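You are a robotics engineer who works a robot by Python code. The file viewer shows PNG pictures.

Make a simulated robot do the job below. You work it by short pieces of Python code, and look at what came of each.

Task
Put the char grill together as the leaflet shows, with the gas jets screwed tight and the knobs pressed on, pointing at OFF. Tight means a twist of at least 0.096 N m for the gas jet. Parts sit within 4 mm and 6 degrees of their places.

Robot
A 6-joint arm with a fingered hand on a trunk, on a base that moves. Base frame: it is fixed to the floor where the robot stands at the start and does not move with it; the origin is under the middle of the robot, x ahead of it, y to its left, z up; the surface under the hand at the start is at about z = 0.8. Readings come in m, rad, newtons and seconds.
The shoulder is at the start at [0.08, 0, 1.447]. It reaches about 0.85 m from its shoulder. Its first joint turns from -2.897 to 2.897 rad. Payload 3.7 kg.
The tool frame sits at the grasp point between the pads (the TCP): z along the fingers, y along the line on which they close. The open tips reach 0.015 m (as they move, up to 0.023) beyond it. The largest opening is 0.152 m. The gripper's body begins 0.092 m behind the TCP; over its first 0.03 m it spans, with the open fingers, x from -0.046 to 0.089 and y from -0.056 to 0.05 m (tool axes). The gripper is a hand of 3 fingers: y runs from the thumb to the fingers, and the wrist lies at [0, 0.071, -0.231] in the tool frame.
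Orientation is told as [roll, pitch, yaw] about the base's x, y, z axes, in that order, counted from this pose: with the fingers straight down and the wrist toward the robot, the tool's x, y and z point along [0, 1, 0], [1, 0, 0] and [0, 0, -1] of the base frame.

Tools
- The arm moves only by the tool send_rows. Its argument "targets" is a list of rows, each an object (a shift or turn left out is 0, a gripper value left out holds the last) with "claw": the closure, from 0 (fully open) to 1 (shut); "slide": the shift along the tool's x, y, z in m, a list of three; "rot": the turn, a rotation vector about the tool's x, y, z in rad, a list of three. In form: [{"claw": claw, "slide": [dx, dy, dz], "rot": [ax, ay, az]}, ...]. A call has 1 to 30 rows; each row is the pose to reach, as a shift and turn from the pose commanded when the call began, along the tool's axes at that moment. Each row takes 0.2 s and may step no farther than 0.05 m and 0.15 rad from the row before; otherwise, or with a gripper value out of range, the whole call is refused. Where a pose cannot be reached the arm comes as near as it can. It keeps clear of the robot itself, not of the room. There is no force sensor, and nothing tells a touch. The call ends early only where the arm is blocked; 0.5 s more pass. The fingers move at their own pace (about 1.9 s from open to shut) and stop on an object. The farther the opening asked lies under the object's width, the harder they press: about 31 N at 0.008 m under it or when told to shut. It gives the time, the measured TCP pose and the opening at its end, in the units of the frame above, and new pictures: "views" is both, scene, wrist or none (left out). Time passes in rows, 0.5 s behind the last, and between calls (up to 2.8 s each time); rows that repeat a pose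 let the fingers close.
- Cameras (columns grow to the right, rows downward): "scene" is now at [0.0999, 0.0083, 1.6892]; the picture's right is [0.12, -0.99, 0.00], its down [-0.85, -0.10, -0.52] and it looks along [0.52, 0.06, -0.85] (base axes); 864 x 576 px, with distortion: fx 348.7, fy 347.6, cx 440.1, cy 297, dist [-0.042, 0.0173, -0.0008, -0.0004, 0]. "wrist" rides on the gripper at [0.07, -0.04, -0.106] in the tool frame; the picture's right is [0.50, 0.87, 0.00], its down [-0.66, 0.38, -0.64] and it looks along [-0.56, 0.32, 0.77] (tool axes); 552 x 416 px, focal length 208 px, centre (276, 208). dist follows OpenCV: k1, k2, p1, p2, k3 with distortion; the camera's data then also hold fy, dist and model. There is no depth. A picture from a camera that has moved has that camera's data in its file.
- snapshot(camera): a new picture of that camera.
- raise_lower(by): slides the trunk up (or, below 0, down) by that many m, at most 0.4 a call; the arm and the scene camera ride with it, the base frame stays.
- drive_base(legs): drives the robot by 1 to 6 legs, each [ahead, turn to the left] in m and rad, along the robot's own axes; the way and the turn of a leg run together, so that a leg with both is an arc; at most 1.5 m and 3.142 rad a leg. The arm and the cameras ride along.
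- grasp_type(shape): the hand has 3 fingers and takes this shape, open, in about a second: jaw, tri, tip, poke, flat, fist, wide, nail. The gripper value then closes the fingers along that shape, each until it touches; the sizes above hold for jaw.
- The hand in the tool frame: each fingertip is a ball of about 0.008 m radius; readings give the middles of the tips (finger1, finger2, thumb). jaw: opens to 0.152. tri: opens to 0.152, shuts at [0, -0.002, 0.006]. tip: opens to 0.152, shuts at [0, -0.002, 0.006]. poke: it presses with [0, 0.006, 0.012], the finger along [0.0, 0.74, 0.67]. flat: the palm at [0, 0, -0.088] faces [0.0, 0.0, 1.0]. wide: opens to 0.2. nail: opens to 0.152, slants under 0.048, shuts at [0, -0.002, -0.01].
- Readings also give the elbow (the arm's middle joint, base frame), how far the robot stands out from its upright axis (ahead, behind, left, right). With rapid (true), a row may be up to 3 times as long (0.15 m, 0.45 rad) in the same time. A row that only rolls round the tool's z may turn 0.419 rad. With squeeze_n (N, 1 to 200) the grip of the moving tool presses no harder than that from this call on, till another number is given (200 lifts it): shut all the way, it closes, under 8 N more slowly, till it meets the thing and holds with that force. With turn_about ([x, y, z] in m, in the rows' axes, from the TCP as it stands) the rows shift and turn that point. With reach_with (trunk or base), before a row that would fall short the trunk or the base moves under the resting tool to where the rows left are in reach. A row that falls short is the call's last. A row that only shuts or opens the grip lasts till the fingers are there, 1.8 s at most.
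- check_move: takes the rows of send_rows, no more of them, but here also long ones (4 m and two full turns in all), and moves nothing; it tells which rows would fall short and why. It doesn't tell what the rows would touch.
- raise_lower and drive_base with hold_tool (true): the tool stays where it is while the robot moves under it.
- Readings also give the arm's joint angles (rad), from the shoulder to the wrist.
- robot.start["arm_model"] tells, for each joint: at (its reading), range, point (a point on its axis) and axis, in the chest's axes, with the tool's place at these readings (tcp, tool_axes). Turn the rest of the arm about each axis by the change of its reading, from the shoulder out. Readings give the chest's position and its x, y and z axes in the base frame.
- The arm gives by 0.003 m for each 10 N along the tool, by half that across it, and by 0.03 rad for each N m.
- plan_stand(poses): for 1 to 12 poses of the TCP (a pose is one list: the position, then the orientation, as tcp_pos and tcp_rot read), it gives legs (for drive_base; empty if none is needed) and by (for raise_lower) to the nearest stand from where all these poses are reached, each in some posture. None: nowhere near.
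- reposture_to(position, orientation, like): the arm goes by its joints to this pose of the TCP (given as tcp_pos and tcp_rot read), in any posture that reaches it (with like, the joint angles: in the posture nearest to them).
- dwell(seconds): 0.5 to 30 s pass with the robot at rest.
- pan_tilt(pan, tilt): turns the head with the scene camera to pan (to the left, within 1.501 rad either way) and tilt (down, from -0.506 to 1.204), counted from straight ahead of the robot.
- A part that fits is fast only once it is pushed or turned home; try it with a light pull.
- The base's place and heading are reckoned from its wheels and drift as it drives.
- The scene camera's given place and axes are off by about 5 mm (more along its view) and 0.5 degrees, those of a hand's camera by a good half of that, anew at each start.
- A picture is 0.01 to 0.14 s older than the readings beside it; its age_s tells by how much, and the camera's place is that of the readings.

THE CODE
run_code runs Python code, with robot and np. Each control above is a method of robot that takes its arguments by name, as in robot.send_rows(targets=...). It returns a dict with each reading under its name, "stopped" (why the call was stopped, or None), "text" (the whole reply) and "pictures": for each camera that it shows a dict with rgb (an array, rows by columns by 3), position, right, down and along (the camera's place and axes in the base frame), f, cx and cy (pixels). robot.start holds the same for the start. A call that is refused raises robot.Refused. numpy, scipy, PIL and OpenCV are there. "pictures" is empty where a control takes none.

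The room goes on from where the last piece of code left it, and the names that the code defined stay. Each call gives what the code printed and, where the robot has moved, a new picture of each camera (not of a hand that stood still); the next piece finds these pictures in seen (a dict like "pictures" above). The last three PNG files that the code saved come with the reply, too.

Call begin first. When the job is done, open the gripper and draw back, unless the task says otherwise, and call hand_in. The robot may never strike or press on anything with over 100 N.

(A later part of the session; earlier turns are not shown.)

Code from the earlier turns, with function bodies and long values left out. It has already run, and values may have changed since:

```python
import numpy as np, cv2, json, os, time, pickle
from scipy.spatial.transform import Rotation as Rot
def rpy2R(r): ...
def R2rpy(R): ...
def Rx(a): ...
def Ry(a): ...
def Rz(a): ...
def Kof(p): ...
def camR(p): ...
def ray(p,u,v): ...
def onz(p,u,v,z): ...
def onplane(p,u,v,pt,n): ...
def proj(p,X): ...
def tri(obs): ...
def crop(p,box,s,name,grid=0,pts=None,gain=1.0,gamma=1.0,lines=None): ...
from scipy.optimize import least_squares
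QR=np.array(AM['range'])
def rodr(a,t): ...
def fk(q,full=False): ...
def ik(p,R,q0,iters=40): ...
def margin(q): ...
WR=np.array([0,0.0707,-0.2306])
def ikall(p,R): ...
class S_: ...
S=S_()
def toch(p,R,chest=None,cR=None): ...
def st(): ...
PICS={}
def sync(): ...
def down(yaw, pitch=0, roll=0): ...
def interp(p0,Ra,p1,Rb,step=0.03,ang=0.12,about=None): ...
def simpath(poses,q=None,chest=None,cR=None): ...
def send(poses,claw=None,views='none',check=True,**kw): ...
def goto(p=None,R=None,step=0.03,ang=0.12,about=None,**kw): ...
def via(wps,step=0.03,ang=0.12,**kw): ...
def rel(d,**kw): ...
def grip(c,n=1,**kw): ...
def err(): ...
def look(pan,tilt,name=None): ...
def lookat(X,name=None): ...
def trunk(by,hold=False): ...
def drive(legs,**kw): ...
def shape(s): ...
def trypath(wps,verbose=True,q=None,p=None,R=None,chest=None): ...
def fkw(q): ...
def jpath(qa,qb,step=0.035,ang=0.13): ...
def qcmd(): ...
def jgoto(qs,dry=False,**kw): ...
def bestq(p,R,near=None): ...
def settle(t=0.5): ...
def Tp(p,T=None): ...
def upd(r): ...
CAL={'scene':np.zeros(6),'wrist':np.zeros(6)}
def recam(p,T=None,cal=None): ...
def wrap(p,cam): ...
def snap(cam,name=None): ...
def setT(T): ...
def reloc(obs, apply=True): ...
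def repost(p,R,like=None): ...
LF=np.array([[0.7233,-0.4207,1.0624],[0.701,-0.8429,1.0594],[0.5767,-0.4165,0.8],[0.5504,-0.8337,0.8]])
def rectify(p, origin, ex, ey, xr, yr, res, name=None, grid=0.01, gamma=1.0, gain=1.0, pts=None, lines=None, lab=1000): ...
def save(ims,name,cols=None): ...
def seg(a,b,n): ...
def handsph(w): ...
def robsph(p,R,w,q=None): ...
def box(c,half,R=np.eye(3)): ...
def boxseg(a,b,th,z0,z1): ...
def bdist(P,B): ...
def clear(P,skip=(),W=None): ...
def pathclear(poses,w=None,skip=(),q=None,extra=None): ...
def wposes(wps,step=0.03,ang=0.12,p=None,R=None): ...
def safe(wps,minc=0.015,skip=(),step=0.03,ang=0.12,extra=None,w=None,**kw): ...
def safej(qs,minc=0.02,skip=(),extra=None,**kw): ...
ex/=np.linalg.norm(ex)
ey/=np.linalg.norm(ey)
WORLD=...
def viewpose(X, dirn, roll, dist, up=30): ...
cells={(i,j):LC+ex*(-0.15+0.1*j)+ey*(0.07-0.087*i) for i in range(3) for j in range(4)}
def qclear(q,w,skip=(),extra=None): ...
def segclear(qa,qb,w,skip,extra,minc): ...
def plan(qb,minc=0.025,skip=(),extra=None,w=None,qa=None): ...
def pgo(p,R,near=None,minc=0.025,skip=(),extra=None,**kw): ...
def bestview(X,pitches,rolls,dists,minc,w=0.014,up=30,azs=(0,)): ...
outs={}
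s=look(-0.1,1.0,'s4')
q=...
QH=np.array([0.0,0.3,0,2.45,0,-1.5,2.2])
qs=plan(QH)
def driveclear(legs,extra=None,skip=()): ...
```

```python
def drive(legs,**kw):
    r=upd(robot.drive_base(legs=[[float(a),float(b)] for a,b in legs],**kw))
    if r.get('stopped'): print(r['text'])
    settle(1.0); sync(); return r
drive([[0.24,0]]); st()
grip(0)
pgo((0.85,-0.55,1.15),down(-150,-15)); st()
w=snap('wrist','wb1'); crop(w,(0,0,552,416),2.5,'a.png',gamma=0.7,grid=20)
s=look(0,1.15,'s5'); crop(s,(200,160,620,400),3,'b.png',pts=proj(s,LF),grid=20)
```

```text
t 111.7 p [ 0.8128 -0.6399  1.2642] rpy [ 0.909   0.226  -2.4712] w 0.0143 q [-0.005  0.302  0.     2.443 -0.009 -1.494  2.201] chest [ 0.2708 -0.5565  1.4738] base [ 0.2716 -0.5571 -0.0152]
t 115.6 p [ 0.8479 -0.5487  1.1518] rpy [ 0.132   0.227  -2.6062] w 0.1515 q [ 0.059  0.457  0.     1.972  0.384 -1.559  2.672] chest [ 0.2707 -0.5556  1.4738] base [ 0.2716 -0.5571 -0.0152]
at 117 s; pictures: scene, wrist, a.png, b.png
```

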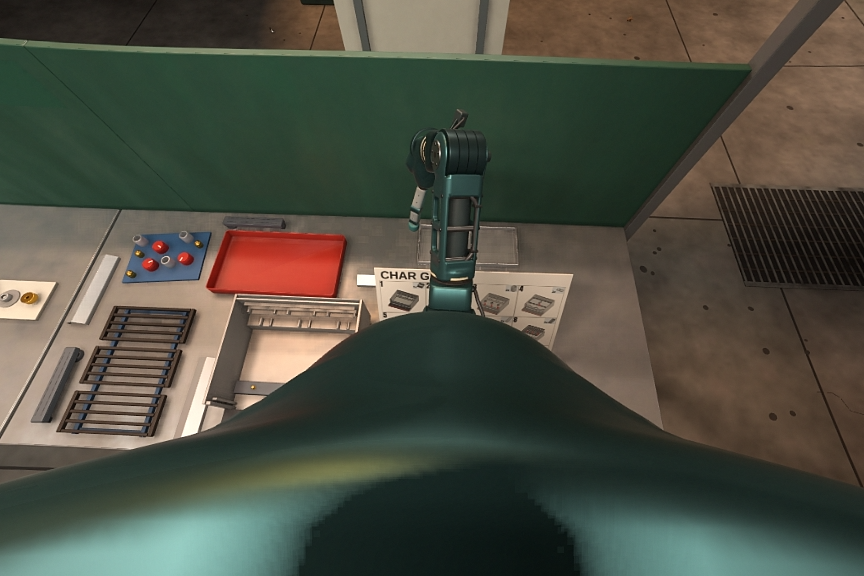

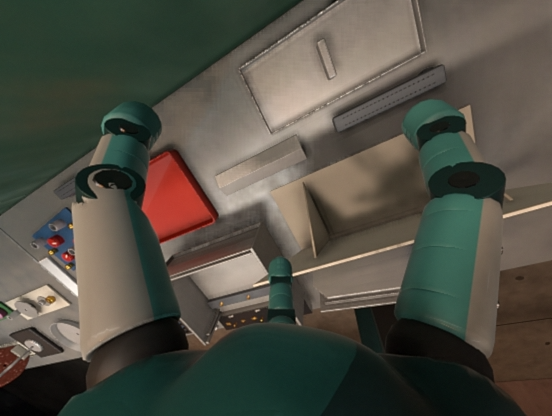

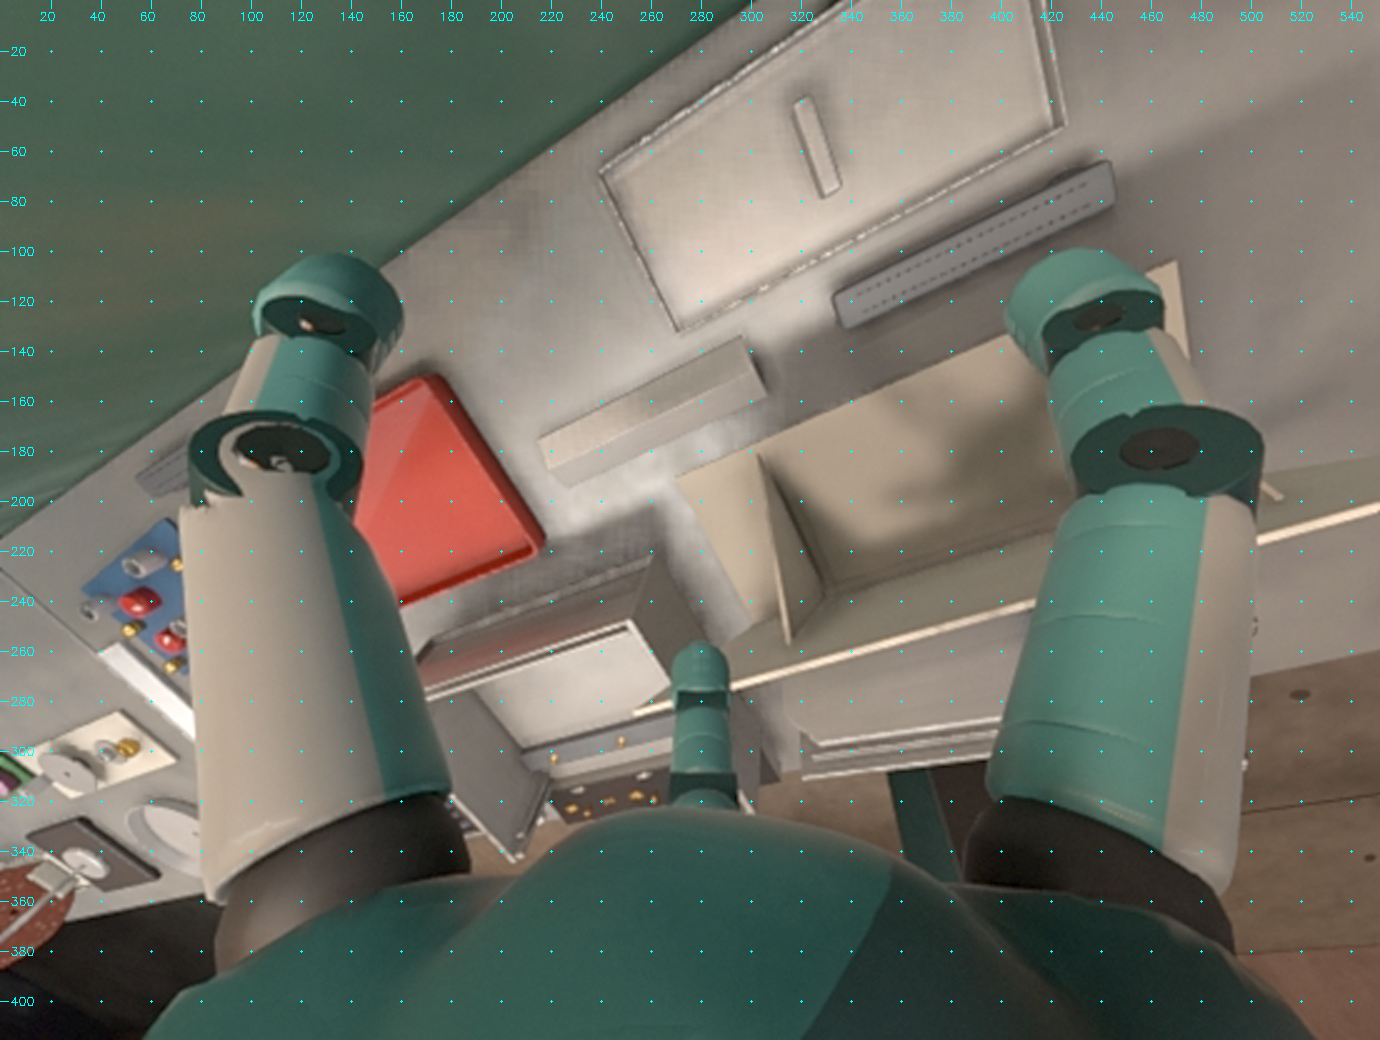

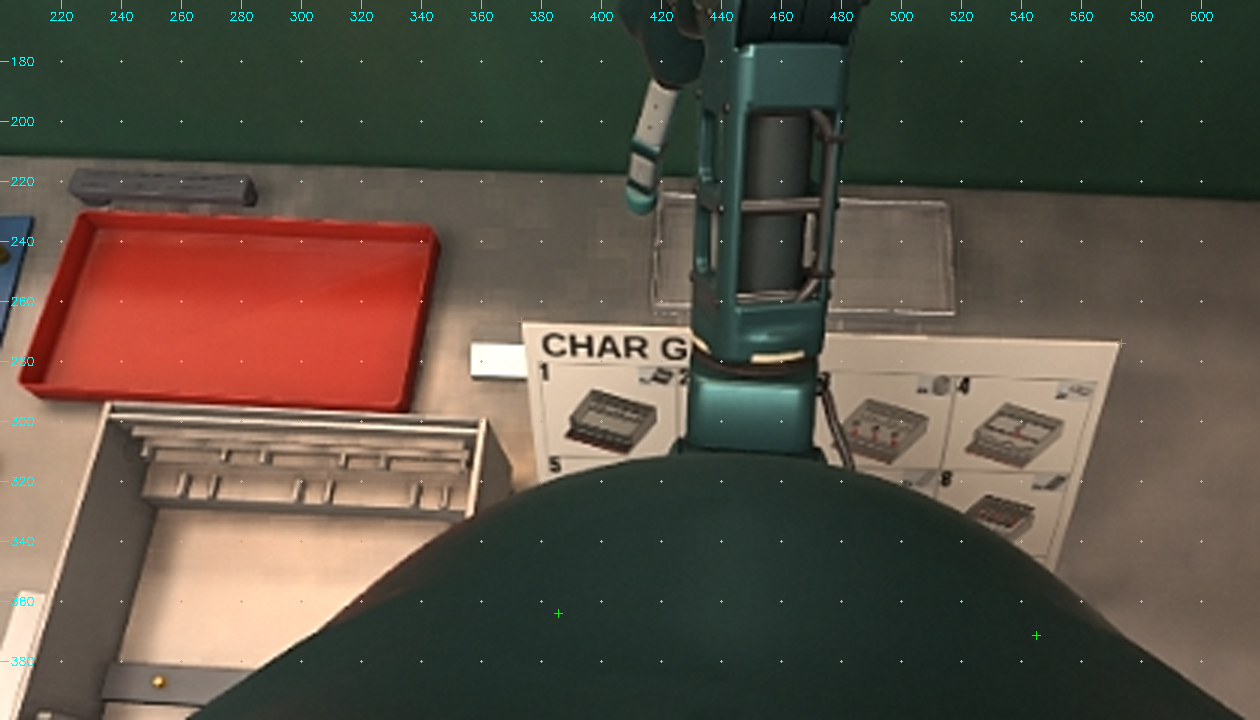

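```python
def yawrange(r,z,cz,lean=0):
    out=''; 
    for yaw in range(-170,171,20):
        p=np.array([0.08+r,0,z-cz]); R=down(yaw,lean)
        w=p+R@WR
        q,e=ik(p,R,[0,0.4,0,1.3,-0.5*np.sin(np.radians(yaw)),-1.5,-np.radians(yaw)])
        m=margin(q) if e<1e-3 else -1
        out+='.' if m<0 else str(min(9,int(m*20)))
    return out
for cz in (1.475,1.38,1.28):
    print('chest',cz)
    for r in np.arange(0.15,0.66,0.05):
        print('  %.2f'%r,[yawrange(r,z,cz) for z in (0.81,0.85,0.95,1.05)])
```

```text
chest 1.475
  0.15 ['....0110..0110....', '.....0......0.....', '..................', '..................']
  0.20 ['..013420..024310..', '...121......121...', '...0..........0...', '..0............0..']
  0.25 ['11345520..02554311', '012352......253210', '01230........03210', '012............210']
  0.30 ['445786321123687544', '3456630....0366543', '14551........15541', '043............340']
  0.35 ['478998656656899874', '37898420..02489873', '16862........26861', '0630..........0360']
  0.40 ['49999........99994', '39999752..25799993', '19973........37991', '0651..........1560']
  0.45 ['499............994', '39998........89993', '199852......258991', '07630........03670']
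  0.50 ['..................', '497............794', '199987......789991', '07852........25870']
  0.55 ['..................', '..................', '2996..........5992', '18985........58981']
  0.60 ['..................', '..................', '4................4', '199............991']
  0.65 ['..................', '..................', '..................', '..................']
chest 1.38
  0.15 ['..................', '..................', '..................', '..................']
  0.20 ['...02........20...', '...00........00...', '..0............0..', '..................']
  0.25 ['00232........23200', '01230........03210', '022............220', '..................']
  0.30 ['23463........36432', '14551........15541', '043............340', '..................']
  0.35 ['267841......148762', '16762........26761', '0640..........0460', '..................']
  0.40 ['2999620....0269992', '199730......037991', '0752..........2570', '.1..............1.']
  0.45 ['2999854....4589992', '1999520....0259991', '07630........03670', '.31............13.']
  0.50 ['2999..........9992', '199984......389991', '07852........25870', '0531..........1350']
  0.55 ['39..............93', '299............992', '18986........68981', '06631........13660']
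  0.60 ['..................', '..................', '199............991', '0797..........7970']
  0.65 ['..................', '..................', '..................', '19..............91']
chest 1.28
  0.15 ['..................', '..................', '..................', '..................']
  0.20 ['..00..........00..', '..0............0..', '..................', '..................']
  0.25 ['1231..........1321', '022............220', '..................', '..................']
  0.30 ['1562..........2651', '043............340', '..................', '..................']
  0.35 ['1763..........3671', '0640..........0460', '..................', '..................']
  0.40 ['08740........04781', '0752..........2570', '.1..............1.', '..................']
  0.45 ['18952........25981', '07630........03670', '.31............13.', '..................']
  0.50 ['1897410....0147981', '07852........25870', '0531..........1350', '.0..............0.']
  0.55 ['19998........89991', '18986........68981', '06631........13660', '.320..........023.']
  0.60 ['295............592', '199............991', '0797..........7970', '06643........34660']
  0.65 ['..................', '..................', '19..............91', '085............480']
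at 117 s; pictures: none, as the robot has not moved
```

```python
lib9=r'''
def wrapa(a): return (a+np.pi)%(2*np.pi)-np.pi
def driveclear(legs,extra=None,skip=()):
    P=robsph(S.p,S.R,S.w,S.q)
    if extra is not None: P=np.r_[P,np.c_[S.p+extra[:,:3]@S.R.T,extra[:,3]]]
    b=S.base.copy(); L=(P[:,:3]-[b[0],b[1],0])@Rz(b[2]); best=(9,'')
    body=np.array([[-0.125,0,z,0.095] for z in np.arange(0.4,1.4,0.1)]+[[0.2*np.cos(a),0.2*np.sin(a),0.14,0.11] for a in np.arange(0,6.28,0.4)])
    L=np.r_[np.c_[L,P[:,3]],body]
    for d,t in legs:
        n=int(max(abs(d)/0.02,abs(t)/0.05))+1
        for i in range(n):
            b[2]+=t/n/2; b[:2]+=d/n*np.array([np.cos(b[2]),np.sin(b[2])]); b[2]+=t/n/2
            c=clear(np.c_[L[:,:3]@Rz(b[2]).T+[b[0],b[1],0],L[:,3]],skip)
            if c[0]<best[0]: best=c
    return best,b
def drive(legs,**kw):
    r=upd(robot.drive_base(legs=[[float(a),float(b)] for a,b in legs],**kw))
    if r.get('stopped'): print(r['text'])
    settle(1.0); sync(); return r
def planbase(x,y,th,extra=None,minc=0.04):
    c=[]; b=S.base
    for back in (0,-0.08,-0.16,-0.24):
      for fin in (0,0.08,0.16,0.24):
        a=b[:2]+back*np.array([np.cos(b[2]),np.sin(b[2])]); g=np.array([x,y])-fin*np.array([np.cos(th),np.sin(th)])
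        d=g-a; L=np.linalg.norm(d); h=np.arctan2(d[1],d[0])
        for sg in (1,-1):
            hh=wrapa(h+(0 if sg>0 else np.pi))
            if abs(hh)>1.8: continue
            legs=[[back,0],[0,wrapa(hh-b[2])],[sg*L,0],[0,wrapa(th-hh)],[fin,0]]
            legs=[l for l in legs if abs(l[0])>0.004 or abs(l[1])>0.01]
            c.append((sum(abs(l[0])+0.15*abs(l[1])+0.05 for l in legs),legs))
    for cost,legs in sorted(c,key=lambda a:a[0]):
        cl,_=driveclear(legs,extra)
        if cl[0]>=minc: return legs,cl
    raise RuntimeError('no base plan')
def moveto(x,y,th,extra=None,minc=0.04):
    legs,cl=planbase(x,y,th,extra,minc); print(np.round(legs,3).tolist(),cl); drive(legs)
'''
open('lib9.py','w').write(lib9); exec(lib9)
grip(0.7)
safej(plan(QH)); 
moveto(0.08,-0.17,-0.03); st()
safej(plan([-1.2,0.1,0,2.3,0,-1.5,2.2]))
s=look(-0.05,1.05,'s6'); crop(s,(200,160,620,400),3,'b.png',pts=proj(s,list(LF)+[[0.5166,-0.0958,0.8425],[0.5048,-0.3004,0.84],[0.8239,0.3768,0.805],[0.8373,0.1544,0.805]]),grid=20)
```

```text
[[-0.08, 0.0], [0.0, -1.274], [-0.402, 0.0], [0.0, 1.259]] (np.float64(0.06530095717943038), 'table')
t 131.2 p [ 0.593  -0.2372  1.2633] rpy [ 0.906   0.225  -2.4402] w 0.0448 q [-0.002  0.295  0.     2.459 -0.003 -1.506  2.201] chest [ 0.0563 -0.1712  1.4744] base [ 0.0538 -0.1696  0.0138]
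at 136 s; pictures: scene, wrist, b.png
```

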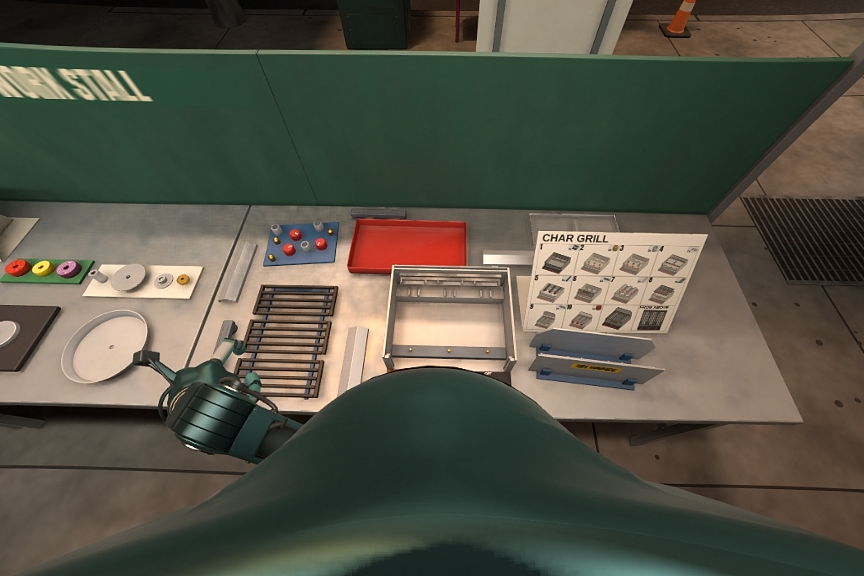

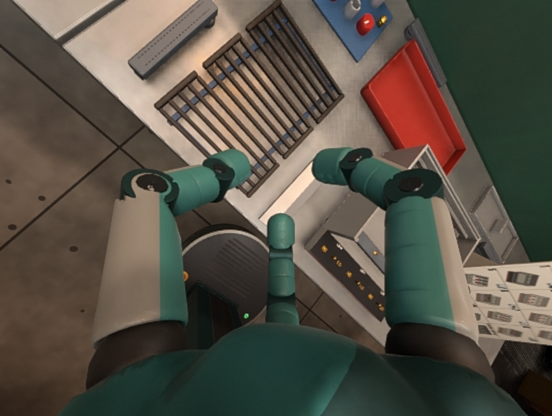

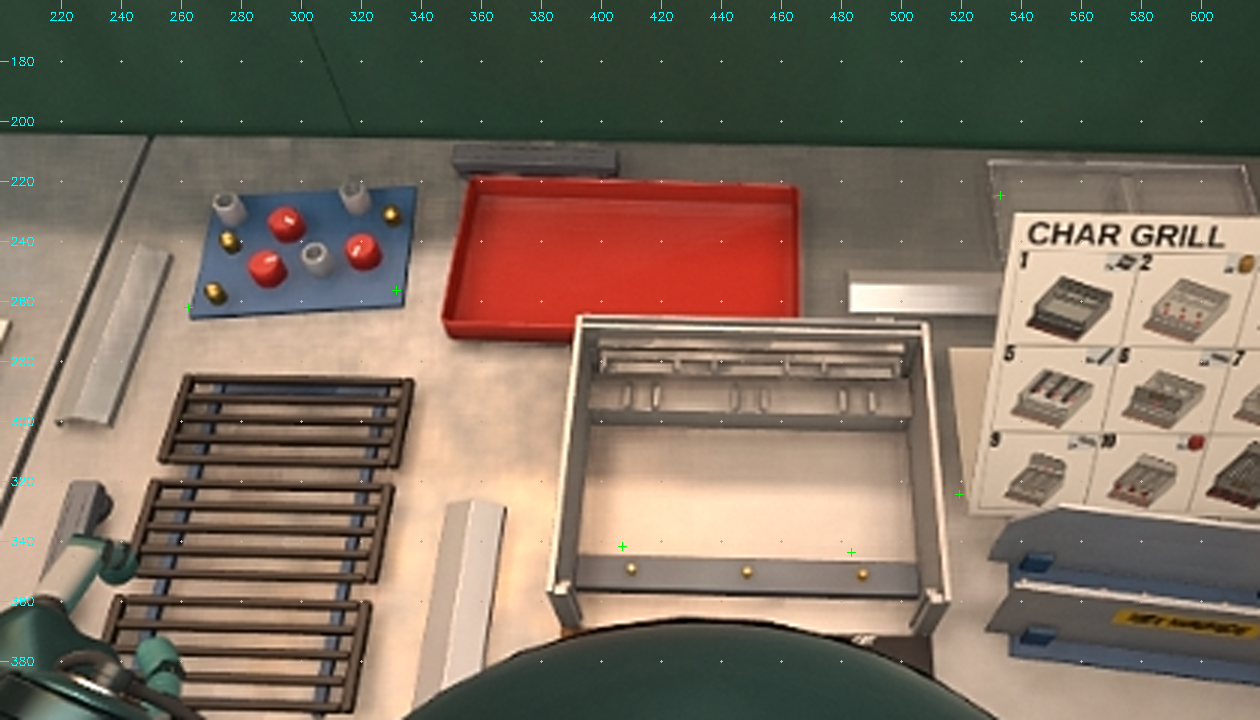

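```python
s6=PICS['s6']
reloc([(s6,X,*uv) for X,uv in zip([LF[0],LF[2],[0.5166,-0.0958,0.8425],[0.5048,-0.3004,0.84],[0.8239,0.3768,0.805],[0.8373,0.1544,0.805]],[(537.5,230.5),(522.5,330.5),(410,349),(487,351),(263,266),(333.5,261.5)])])
PICS['s6']=s6=recam(s6,S.T); st()
grip(0.9)
views=[((0.53,-0.20,0.975),down(-120)),((0.56,-0.14,0.975),down(-160)),((0.50,-0.16,0.97),down(-75)),((0.54,-0.22,0.975),down(150)),((0.54,-0.22,0.975),down(100)),((0.52,-0.2,0.975),down(70,15)),((0.5,-0.2,0.975),down(-120,-25)),((0.50,-0.2,0.975),down(130,-25))]
for p,R in views:
    q=bestq(np.array(p),R); print(q, None if q is None else (margin(q),qclear(q,0.014)))
```

```text
T [-0.0055 -0.0009 -0.0052] res [ 0.   0.5  0.4  0.1 -0.3 -0.4 -0.3 -0.5  0.4  0.9 -0.2 -0.1]
t 135.9 p [0.3711 0.1939 1.1252] rpy [ 0.69   -0.048  -1.2622] w 0.0448 q [-1.194  0.093  0.     2.306  0.    -1.496  2.196] chest [ 0.0754 -0.1636  1.4736] base [ 0.0736 -0.1622  0.0138]
[ 0.2982  0.1822  0.      1.756   0.6815 -1.7034  1.9875] (np.float64(0.30370128968312726), np.float64(0.025501231864296155))
[ 0.0198  0.1395  0.      1.8135  0.2338 -1.2934  2.8009] (np.float64(0.2011095646090073), np.float64(0.025500995202119743))
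None None
[ 0.0833  0.1001  0.      1.8644 -0.2953 -1.3291 -2.7099] (np.float64(0.2920813713574728), np.float64(0.02550093650270919))
[-0.0174  0.2375  0.      1.6777 -0.7023 -1.7447 -1.9006] (np.float64(0.26245572645488036), np.float64(0.025501052757695715))
None None
[ 0.4453 -0.1748  0.      2.0218  0.8832 -1.408   1.5736] (np.float64(0.18521063312250263), np.float64(0.019512454432157274))
[-0.0657 -0.2655  0.      2.0821 -0.6894 -1.0356 -1.9459] (np.float64(0.09447849613257475), np.float64(0.01961419683751215))
at 137 s; pictures: scene, wrist
```

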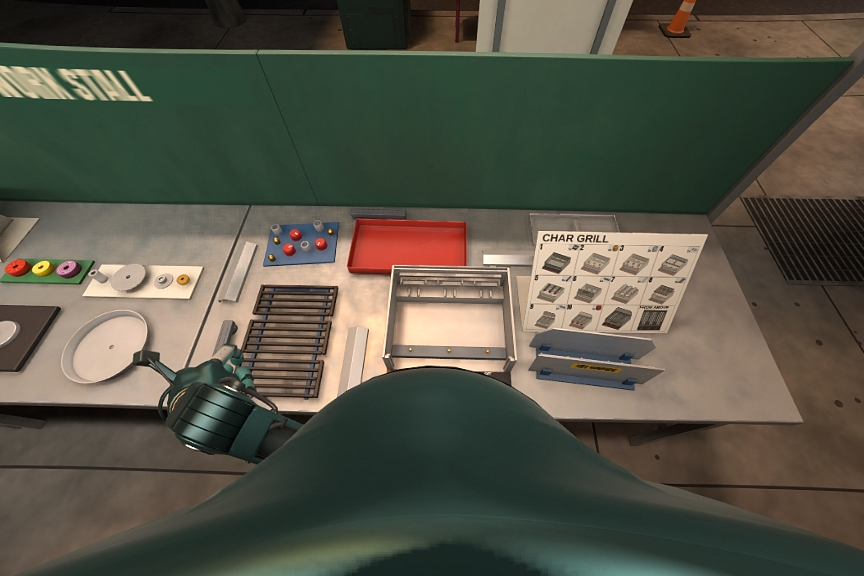

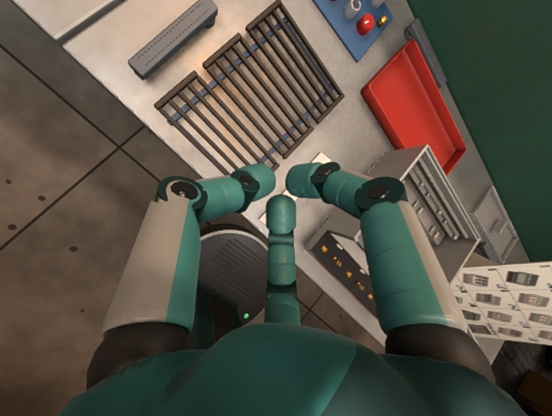

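```python
grip(0)
views=[((0.53,-0.20,0.975),down(-120)),((0.56,-0.16,0.975),down(-160)),((0.5,-0.2,1.0),down(-120,-20)),((0.50,-0.2,1.0),down(130,-20)),((0.54,-0.22,0.975),down(150)),((0.56,-0.22,0.975),down(90))]
ims=[]
for i,(p,R) in enumerate(views):
    pgo(p,R,minc=0.02); settle(); w=snap('wrist','g%d'%i); print(err()); ims.append(w['rgb'])
save(ims,'a.png',3)
```

```text
(array([ 2.6377,  0.2181, -0.4   ]), array([-0.2061, -0.0134,  0.0672]))
(array([ 2.2369, -1.736 , -0.4   ]), array([ 0.3084, -0.0097,  0.0176]))
(array([ 1.7183, -3.4204,  0.2   ]), array([-0.1143, -0.1083,  0.0693]))
(array([3.0418, 1.0728, 1.8   ]), array([ 0.1498, -0.315 , -0.0783]))
(array([ 1.8325,  0.0698, -1.    ]), array([ 0.2272, -0.0648,  0.1019]))
(array([ 0.2349,  0.4737, -0.3   ]), array([-0.1714, -0.344 ,  0.1712]))
at 163 s; pictures: scene, wrist, a.png
```

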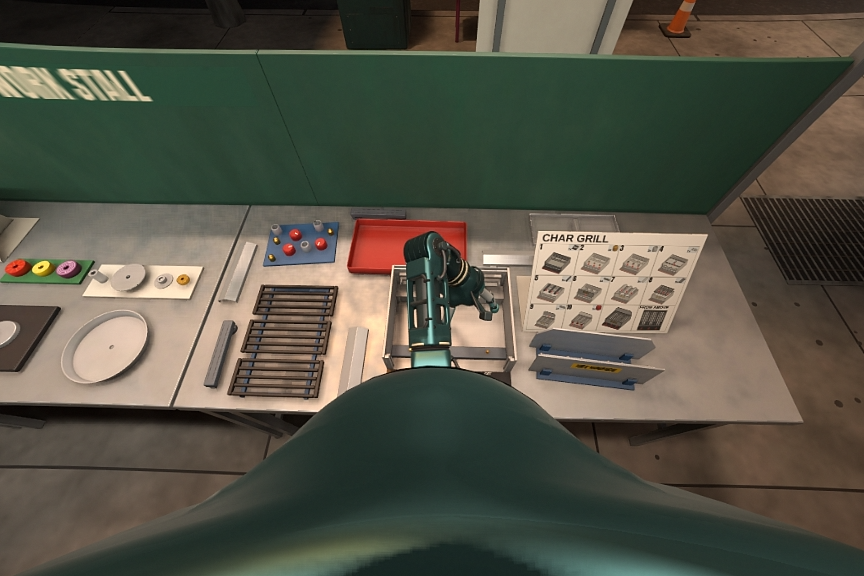

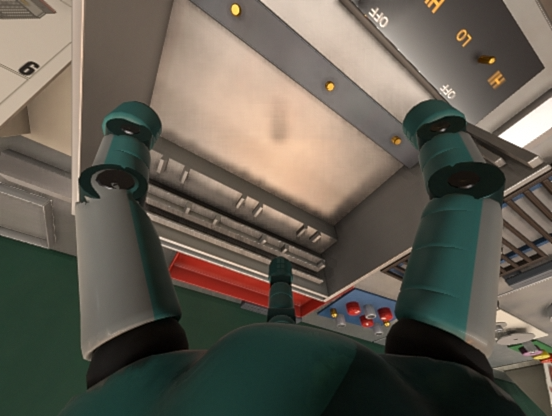

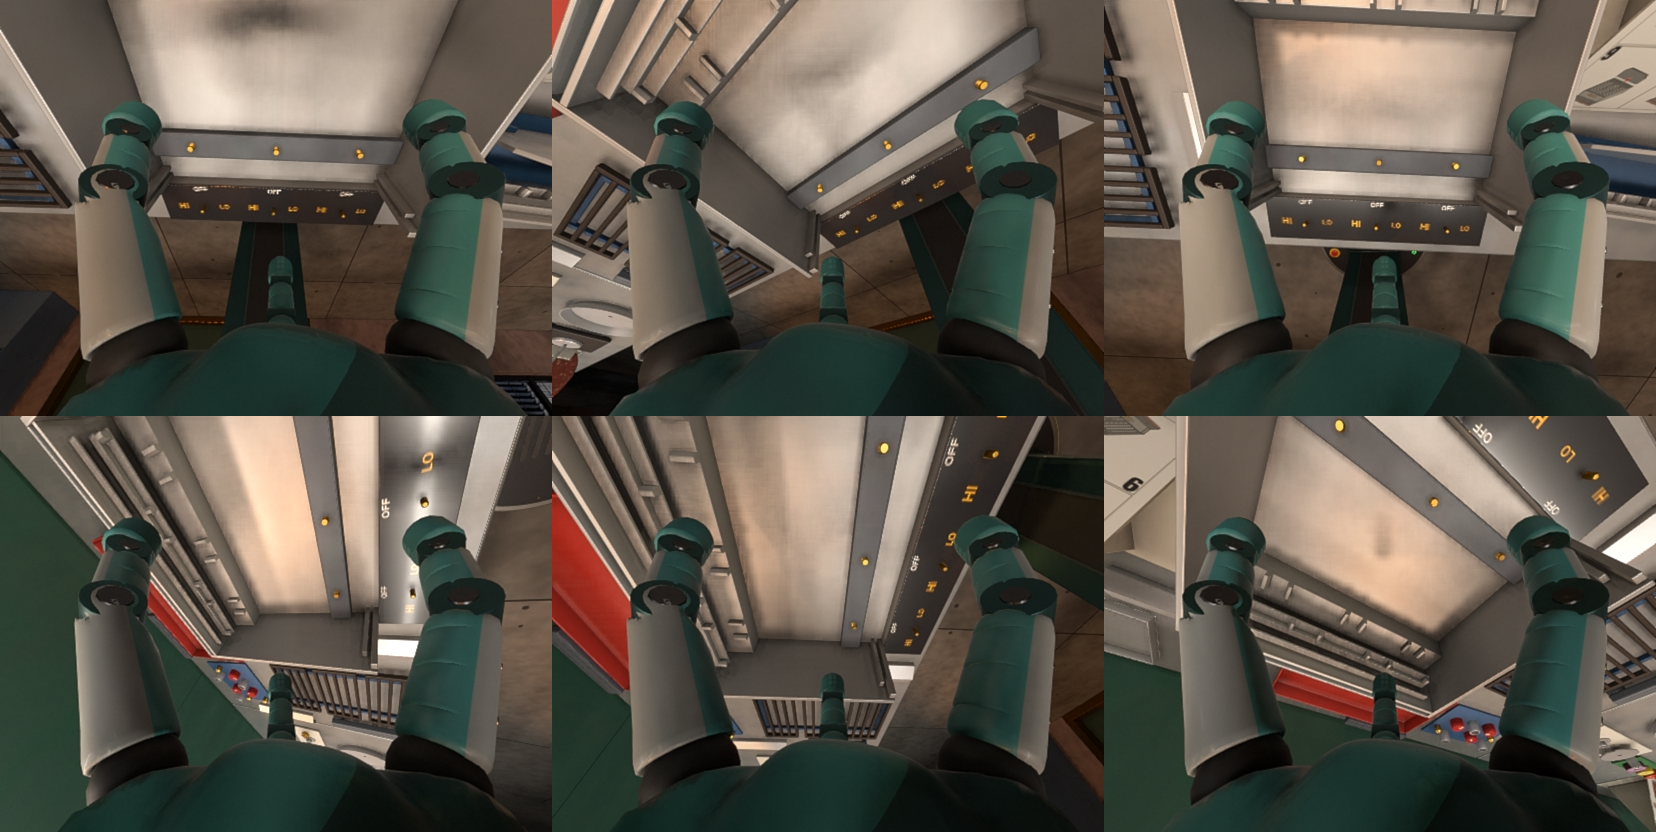

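```python
ST=np.array([[0.5166,-0.0958,0.8425],[0.511,-0.198,0.841],[0.5048,-0.3004,0.84]])
ims=[]
for j in range(3):
    for i in range(6):
        p=PICS['g%d'%i]; u,v=proj(p,ST[j])[0]
        if 5<u<547 and 5<v<411:
            u=int(u);v=int(v); ims.append(crop(p,(u-11,v-11,u+11,v+11),11,None,grid=5))
        else: ims.append(np.zeros((10,10,3),np.uint8))
save(ims,'a.png',6)
```

```text
at 163 s; pictures: a.png
```

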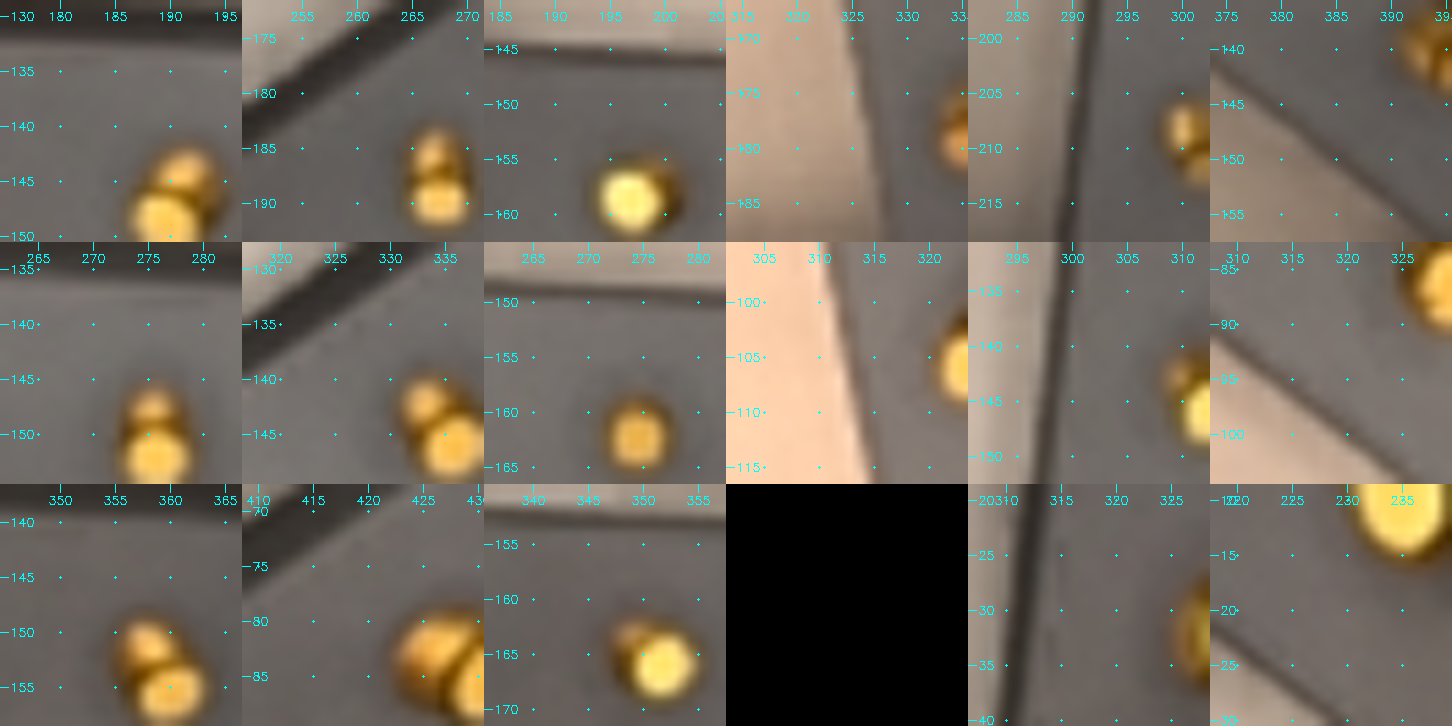

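```python
X,res=tri([(PICS['g0'],275.7,152),(PICS['g1'],335.5,146),(PICS['g2'],274.5,162.5),(PICS['g3'],324,106),(PICS['g4'],313,146),(PICS['g5'],330,86.5)]); print(X,res)
ST=ST+(X-ST[1])
ims=[]
for j in range(3):
    for i in range(6):
        p=PICS['g%d'%i]; u,v=proj(p,ST[j])[0]
        if 5<u<547 and 5<v<411:
            u=int(u);v=max(int(v),11); ims.append(crop(p,(u-11,v-11,u+11,v+11),11,None,grid=5))
        else: ims.append(np.zeros((10,10,3),np.uint8))
save(ims,'a.png',6)
```

```text
[ 0.5008 -0.1988  0.8464] [array([-1.61,  2.12]), array([-1.47,  1.5 ]), array([-1.74,  2.61]), array([-2.83, -0.55]), array([-1.71, -2.01]), array([-3.39, -0.95])]
at 163 s; pictures: a.png
```

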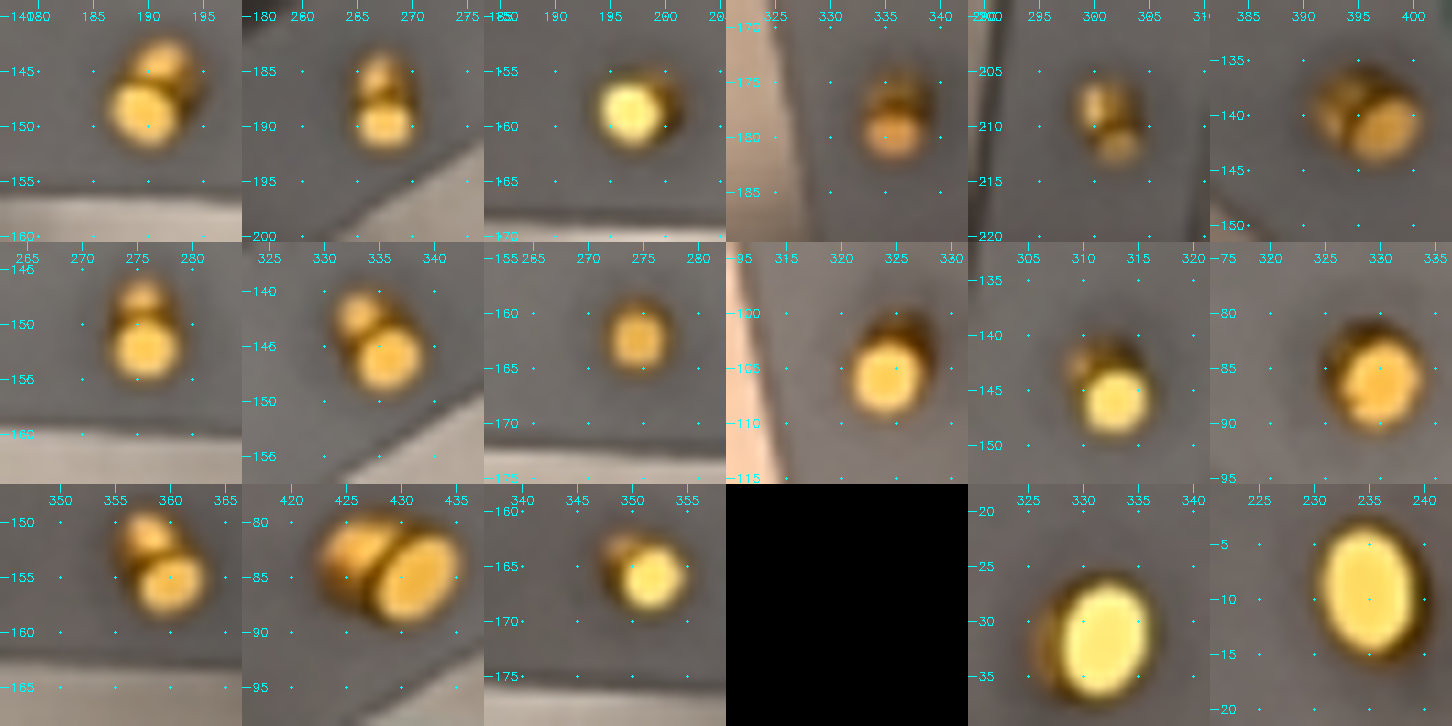

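```python
lib10=r'''
def pertcam(p,cal,d):
    o=recam(p,None,cal); M=Rot.from_rotvec(d[3:]).as_matrix()
    o['position']=o['position']+d[:3]
    o['right'],o['down'],o['along']=(M@camR(o)).T
    return o
def BA(OBS,calfree=('wrist',),sp=0.0004,sr=0.0015,spx=0.3,verbose=True,apply=False):
    names=sorted(OBS); views=sorted({v for n in names for v in OBS[n]})
    X0=np.array([tri([(recam(PICS[v]),*uv) for v,uv in OBS[n].items()])[0] for n in names])
    nc=len(calfree)
    def un(x):
        cal=dict(CAL)
        for i,c in enumerate(calfree): cal[c]=x[6*i:6*i+6]
        return cal,x[6*nc:6*nc+6*len(views)].reshape(-1,6),x[6*nc+6*len(views):].reshape(-1,3)
    def f(x):
        cal,d,X=un(x); cams={v:pertcam(PICS[v],cal[PICS[v]['cam']],d[i]) for i,v in enumerate(views)}
        r=[(proj(cams[v],X[j])[0]-uv)/spx for j,n in enumerate(names) for v,uv in OBS[n].items()]
        r.append((d/np.array([sp]*3+[sr]*3)).ravel())
        for c in calfree: r.append(cal[c]/(np.array([0.003,0.003,0.005,0.006,0.006,0.006])*(1 if c=='wrist' else 1.7)))
        return np.concatenate(r)
    x0=np.concatenate([CAL[c] for c in calfree]+[np.zeros(6*len(views)),X0.ravel()])
    s=least_squares(f,x0,x_scale=0.001); cal,d,X=un(s.x)
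    sd=np.sqrt(np.diag(np.linalg.inv(s.jac.T@s.jac)))
    no=sum(len(OBS[n]) for n in names)
    if verbose:
        print('rms px',np.sqrt(np.mean(s.fun[:2*no]**2))*spx,'max',np.abs(s.fun[:2*no]).max()*spx,'pose rms',np.sqrt((d**2).mean(0)))
        for i,c in enumerate(calfree): print(c,cal[c]*1000,'sd',sd[6*i:6*i+6]*1000)
        for j,n in enumerate(names): print(n,X[j],np.round(sd[6*nc+6*len(views):].reshape(-1,3)[j]*1000,2))
    if apply:
        CAL.update(cal)
        for k in PICS: PICS[k]=recam(PICS[k])
    return dict(zip(names,X))
'''
open('lib10.py','w').write(lib10); exec(lib10)
OBS={'stL':dict(g0=(189.7,148.9),g1=(267.4,189.8),g2=(196.9,158.7),g3=(335.6,179.8),g4=(302.1,211.8),g5=(397.3,141.2)),
'stM':dict(g0=(275.7,152.1),g1=(335.8,146.1),g2=(274.5,162.4),g3=(324.1,105.9),g4=(312.9,146.0),g5=(330.0,86.4)),
'stR':dict(g0=(360.0,155.5),g1=(431.3,85.1),g2=(351.7,166.0),g4=(331.9,31.7),g5=(234.9,9.1))}
Xs=BA(OBS,apply=True)
d=Xs['stL']-Xs['stR']; print(np.linalg.norm(d)/2,np.arctan2(-d[0],d[1]))
```

```text
rms px 0.1017244183689112 max 0.28725685308324955 pose rms [0.0002 0.0003 0.0001 0.0012 0.0008 0.0003]
wrist [-2.2681  0.2091  2.2655 -0.2329 -6.3013  1.3462] sd [0.9201 1.4686 2.3806 4.0836 4.0262 4.5556]
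stL [ 0.5078 -0.0951  0.8472] [0.76 1.2  1.56]
stM [ 0.5029 -0.197   0.8468] [0.52 0.41 1.51]
stR [ 0.4982 -0.2988  0.8475] [0.74 1.01 1.64]
0.10196281688945805 -0.04728972058257499
at 163 s; pictures: none, as the robot has not moved
```

```python
GO=np.array([0.503,-0.197,0]); GT=-0.0473
def G(x,y,z): return GO+Rz(GT)@np.array([x,y,0.])+[0,0,z]
def toG(X): return (np.array(X)-GO)@Rz(GT)
GX,GY,GZ=Rz(GT).T
def top(p,z,xr,yr,res,name=None,**kw):
    # from above in grill axes: right = -y, up = +x
    return rectify(p,G(0,0,z),-GY,GX,(-yr[1],-yr[0]),xr,res,name,**kw)
crop(PICS['g2'],(60,0,500,270),3.2,'a.png',grid=20,gamma=0.7)
crop(PICS['g4'],(0,0,460,310),3.1,'b.png',grid=20,gamma=0.7)
crop(PICS['g5'],(60,0,552,340),2.9,'c.png',grid=20,gamma=0.7)
```

```text
at 163 s; pictures: a.png, b.png, c.png
```

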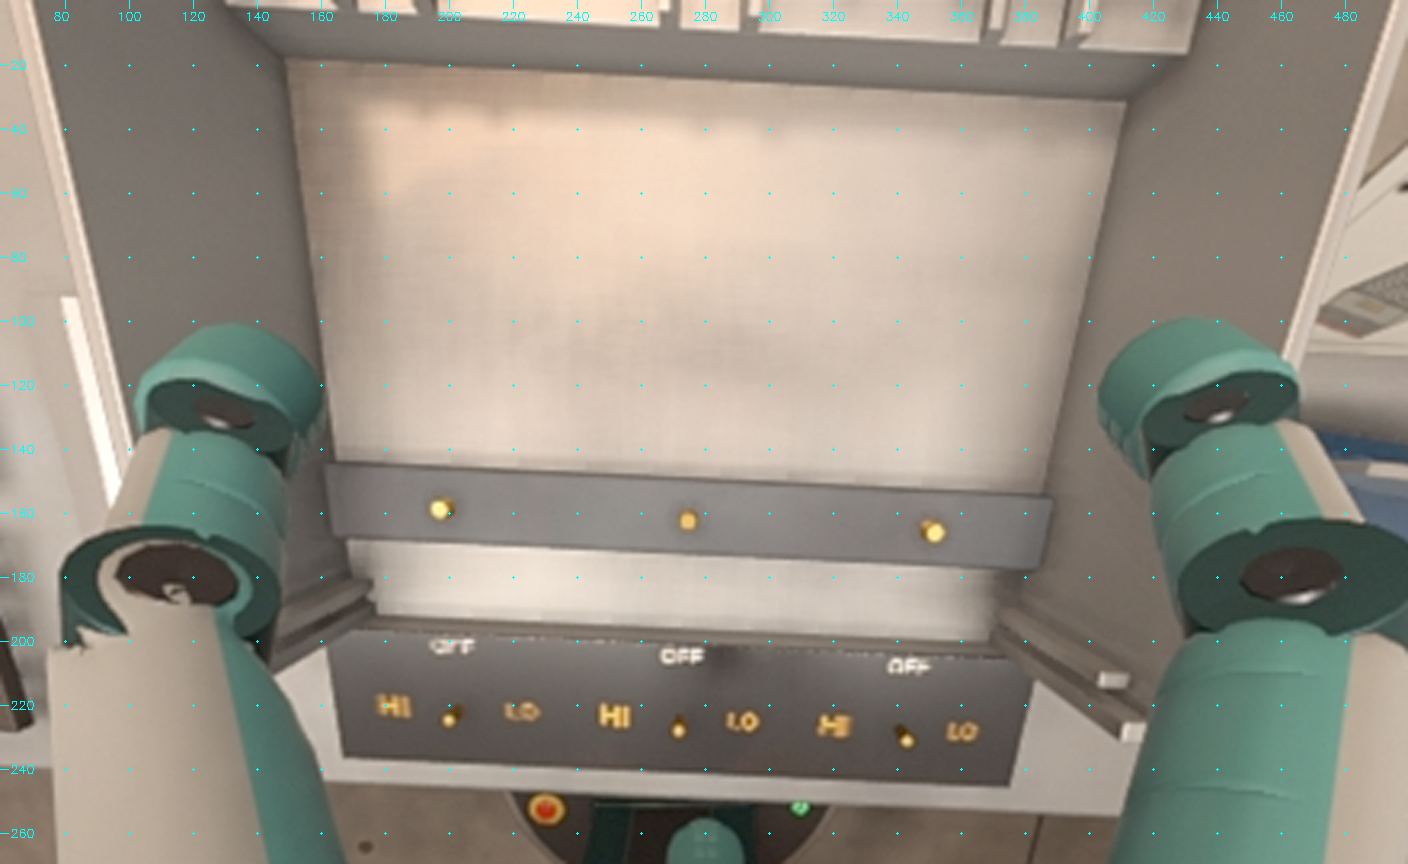

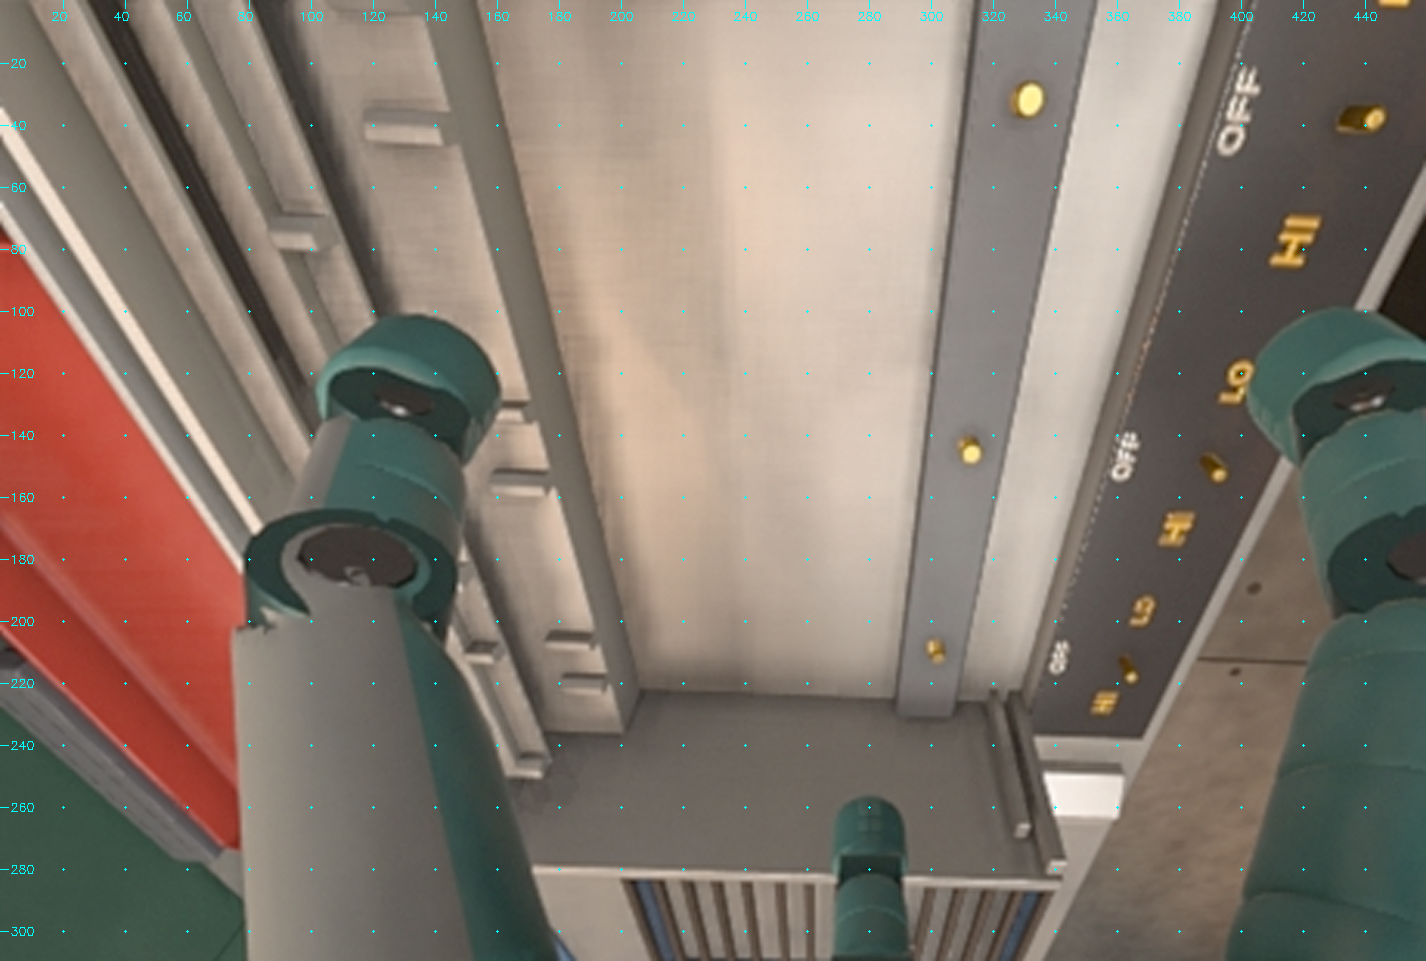

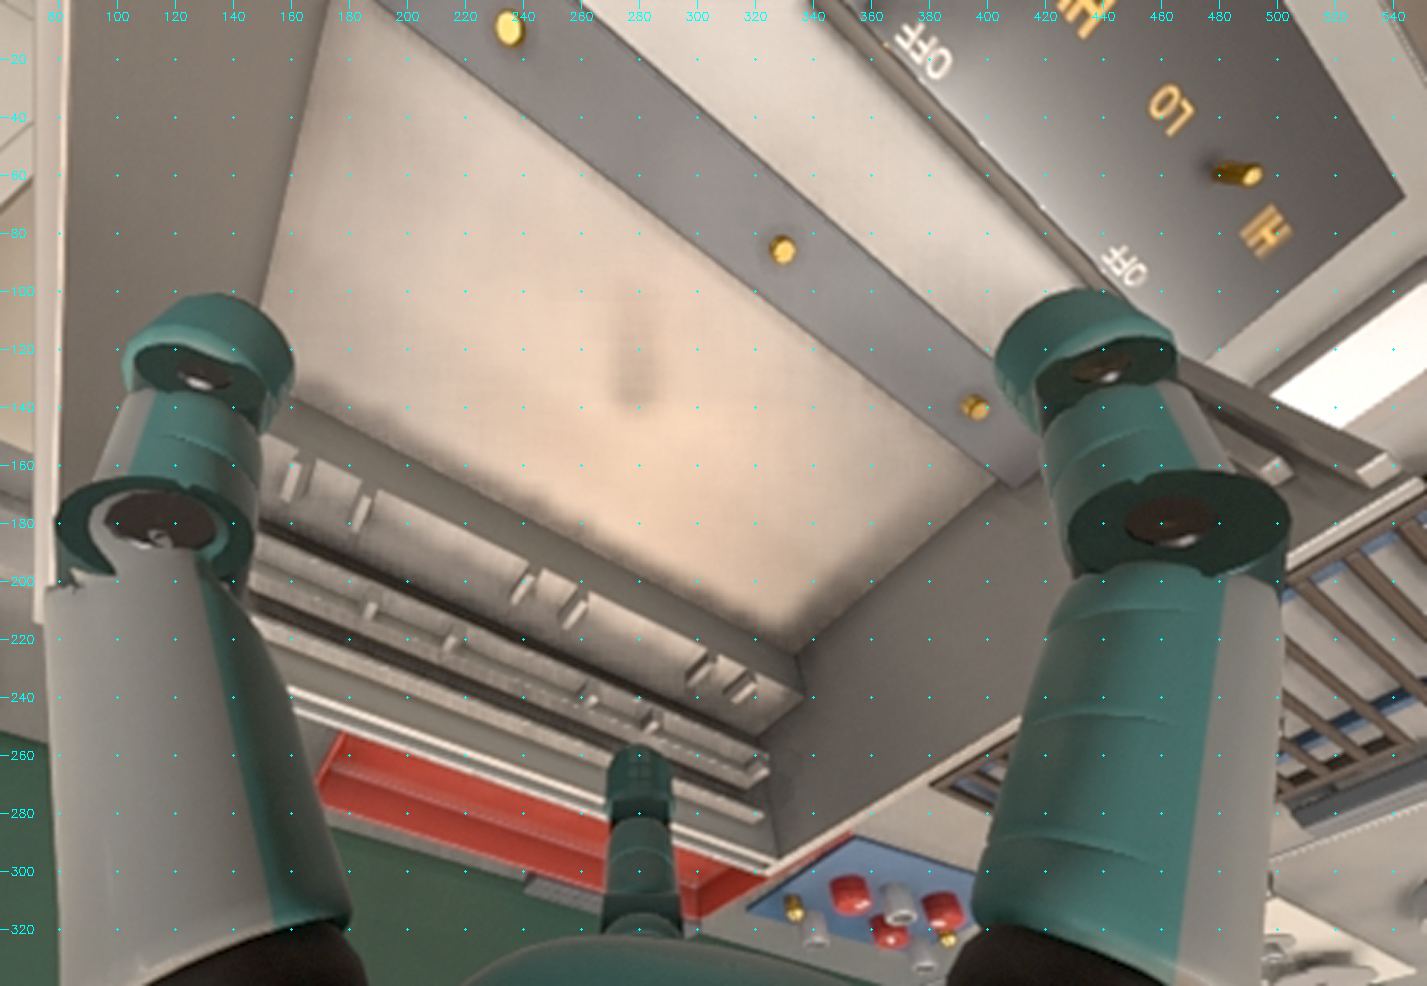

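```python
def T3(**o):
    X,r=tri([(PICS[k],*uv) for k,uv in o.items()]); return np.round(toG(X)*1000,1),np.round(np.abs(r).max(),1)
def Z3(k,u,v,z): return np.round(toG(onz(PICS[k],u,v,z))*1000,1)
print('manBL',T3(g2=(161.5,144),g4=(289,230),g5=(409.5,168)))
print('manFL',T3(g2=(163.5,167),g4=(307,230.5)))
print('floorBL',T3(g2=(149,18),g4=(206,222),g5=(333.5,225)))
print('ledgeFL',T3(g4=(201,236),g5=(337,239.5),g2=(129,0)))
print('wallFL',T3(g4=(341,283),g5=(546,164)))
print('panelFL',T3(g2=(166.5,236),g4=(368,238),g5=(544,67.5)))
print('stemL',T3(g2=(200,224.3),g4=(364.5,217.5),g5=(491.5,60)))
print('stemM',T3(g2=(271.5,227.7),g4=(393,152.3)))
print('stemR',T3(g2=(343,231),g4=(443,38)))
print('post1',T3(g4=(329.5,267.5),g5=(499.5,162.5)),'post2',T3(g4=(340.5,279),g5=(534,161.5)))
```

```text
manBL (array([ 15.5, 149. , 841.1]), np.float64(1.1))
manFL (array([-13.9, 150.3, 841. ]), np.float64(0.6))
floorBL (array([154.7, 151.4, 826.2]), np.float64(0.8))
ledgeFL (array([156.2, 153.1, 856.6]), np.float64(1.0))
wallFL (array([-54.3, 160.9, 927. ]), np.float64(1.2))
panelFL (array([-118.5,  158.9,  843.7]), np.float64(1.6))
stemL (array([-90.2, 101.5, 856.6]), np.float64(1.5))
stemM (array([-89.3,   0. , 858.6]), np.float64(0.5))
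stemR (array([ -88.3, -100.5,  861.1]), np.float64(0.6))
post1 (array([-37.2, 144.1, 914.3]), np.float64(0.9)) post2 (array([-49.1, 145.7, 930.2]), np.float64(1.2))
at 163 s; pictures: none, as the robot has not moved
```

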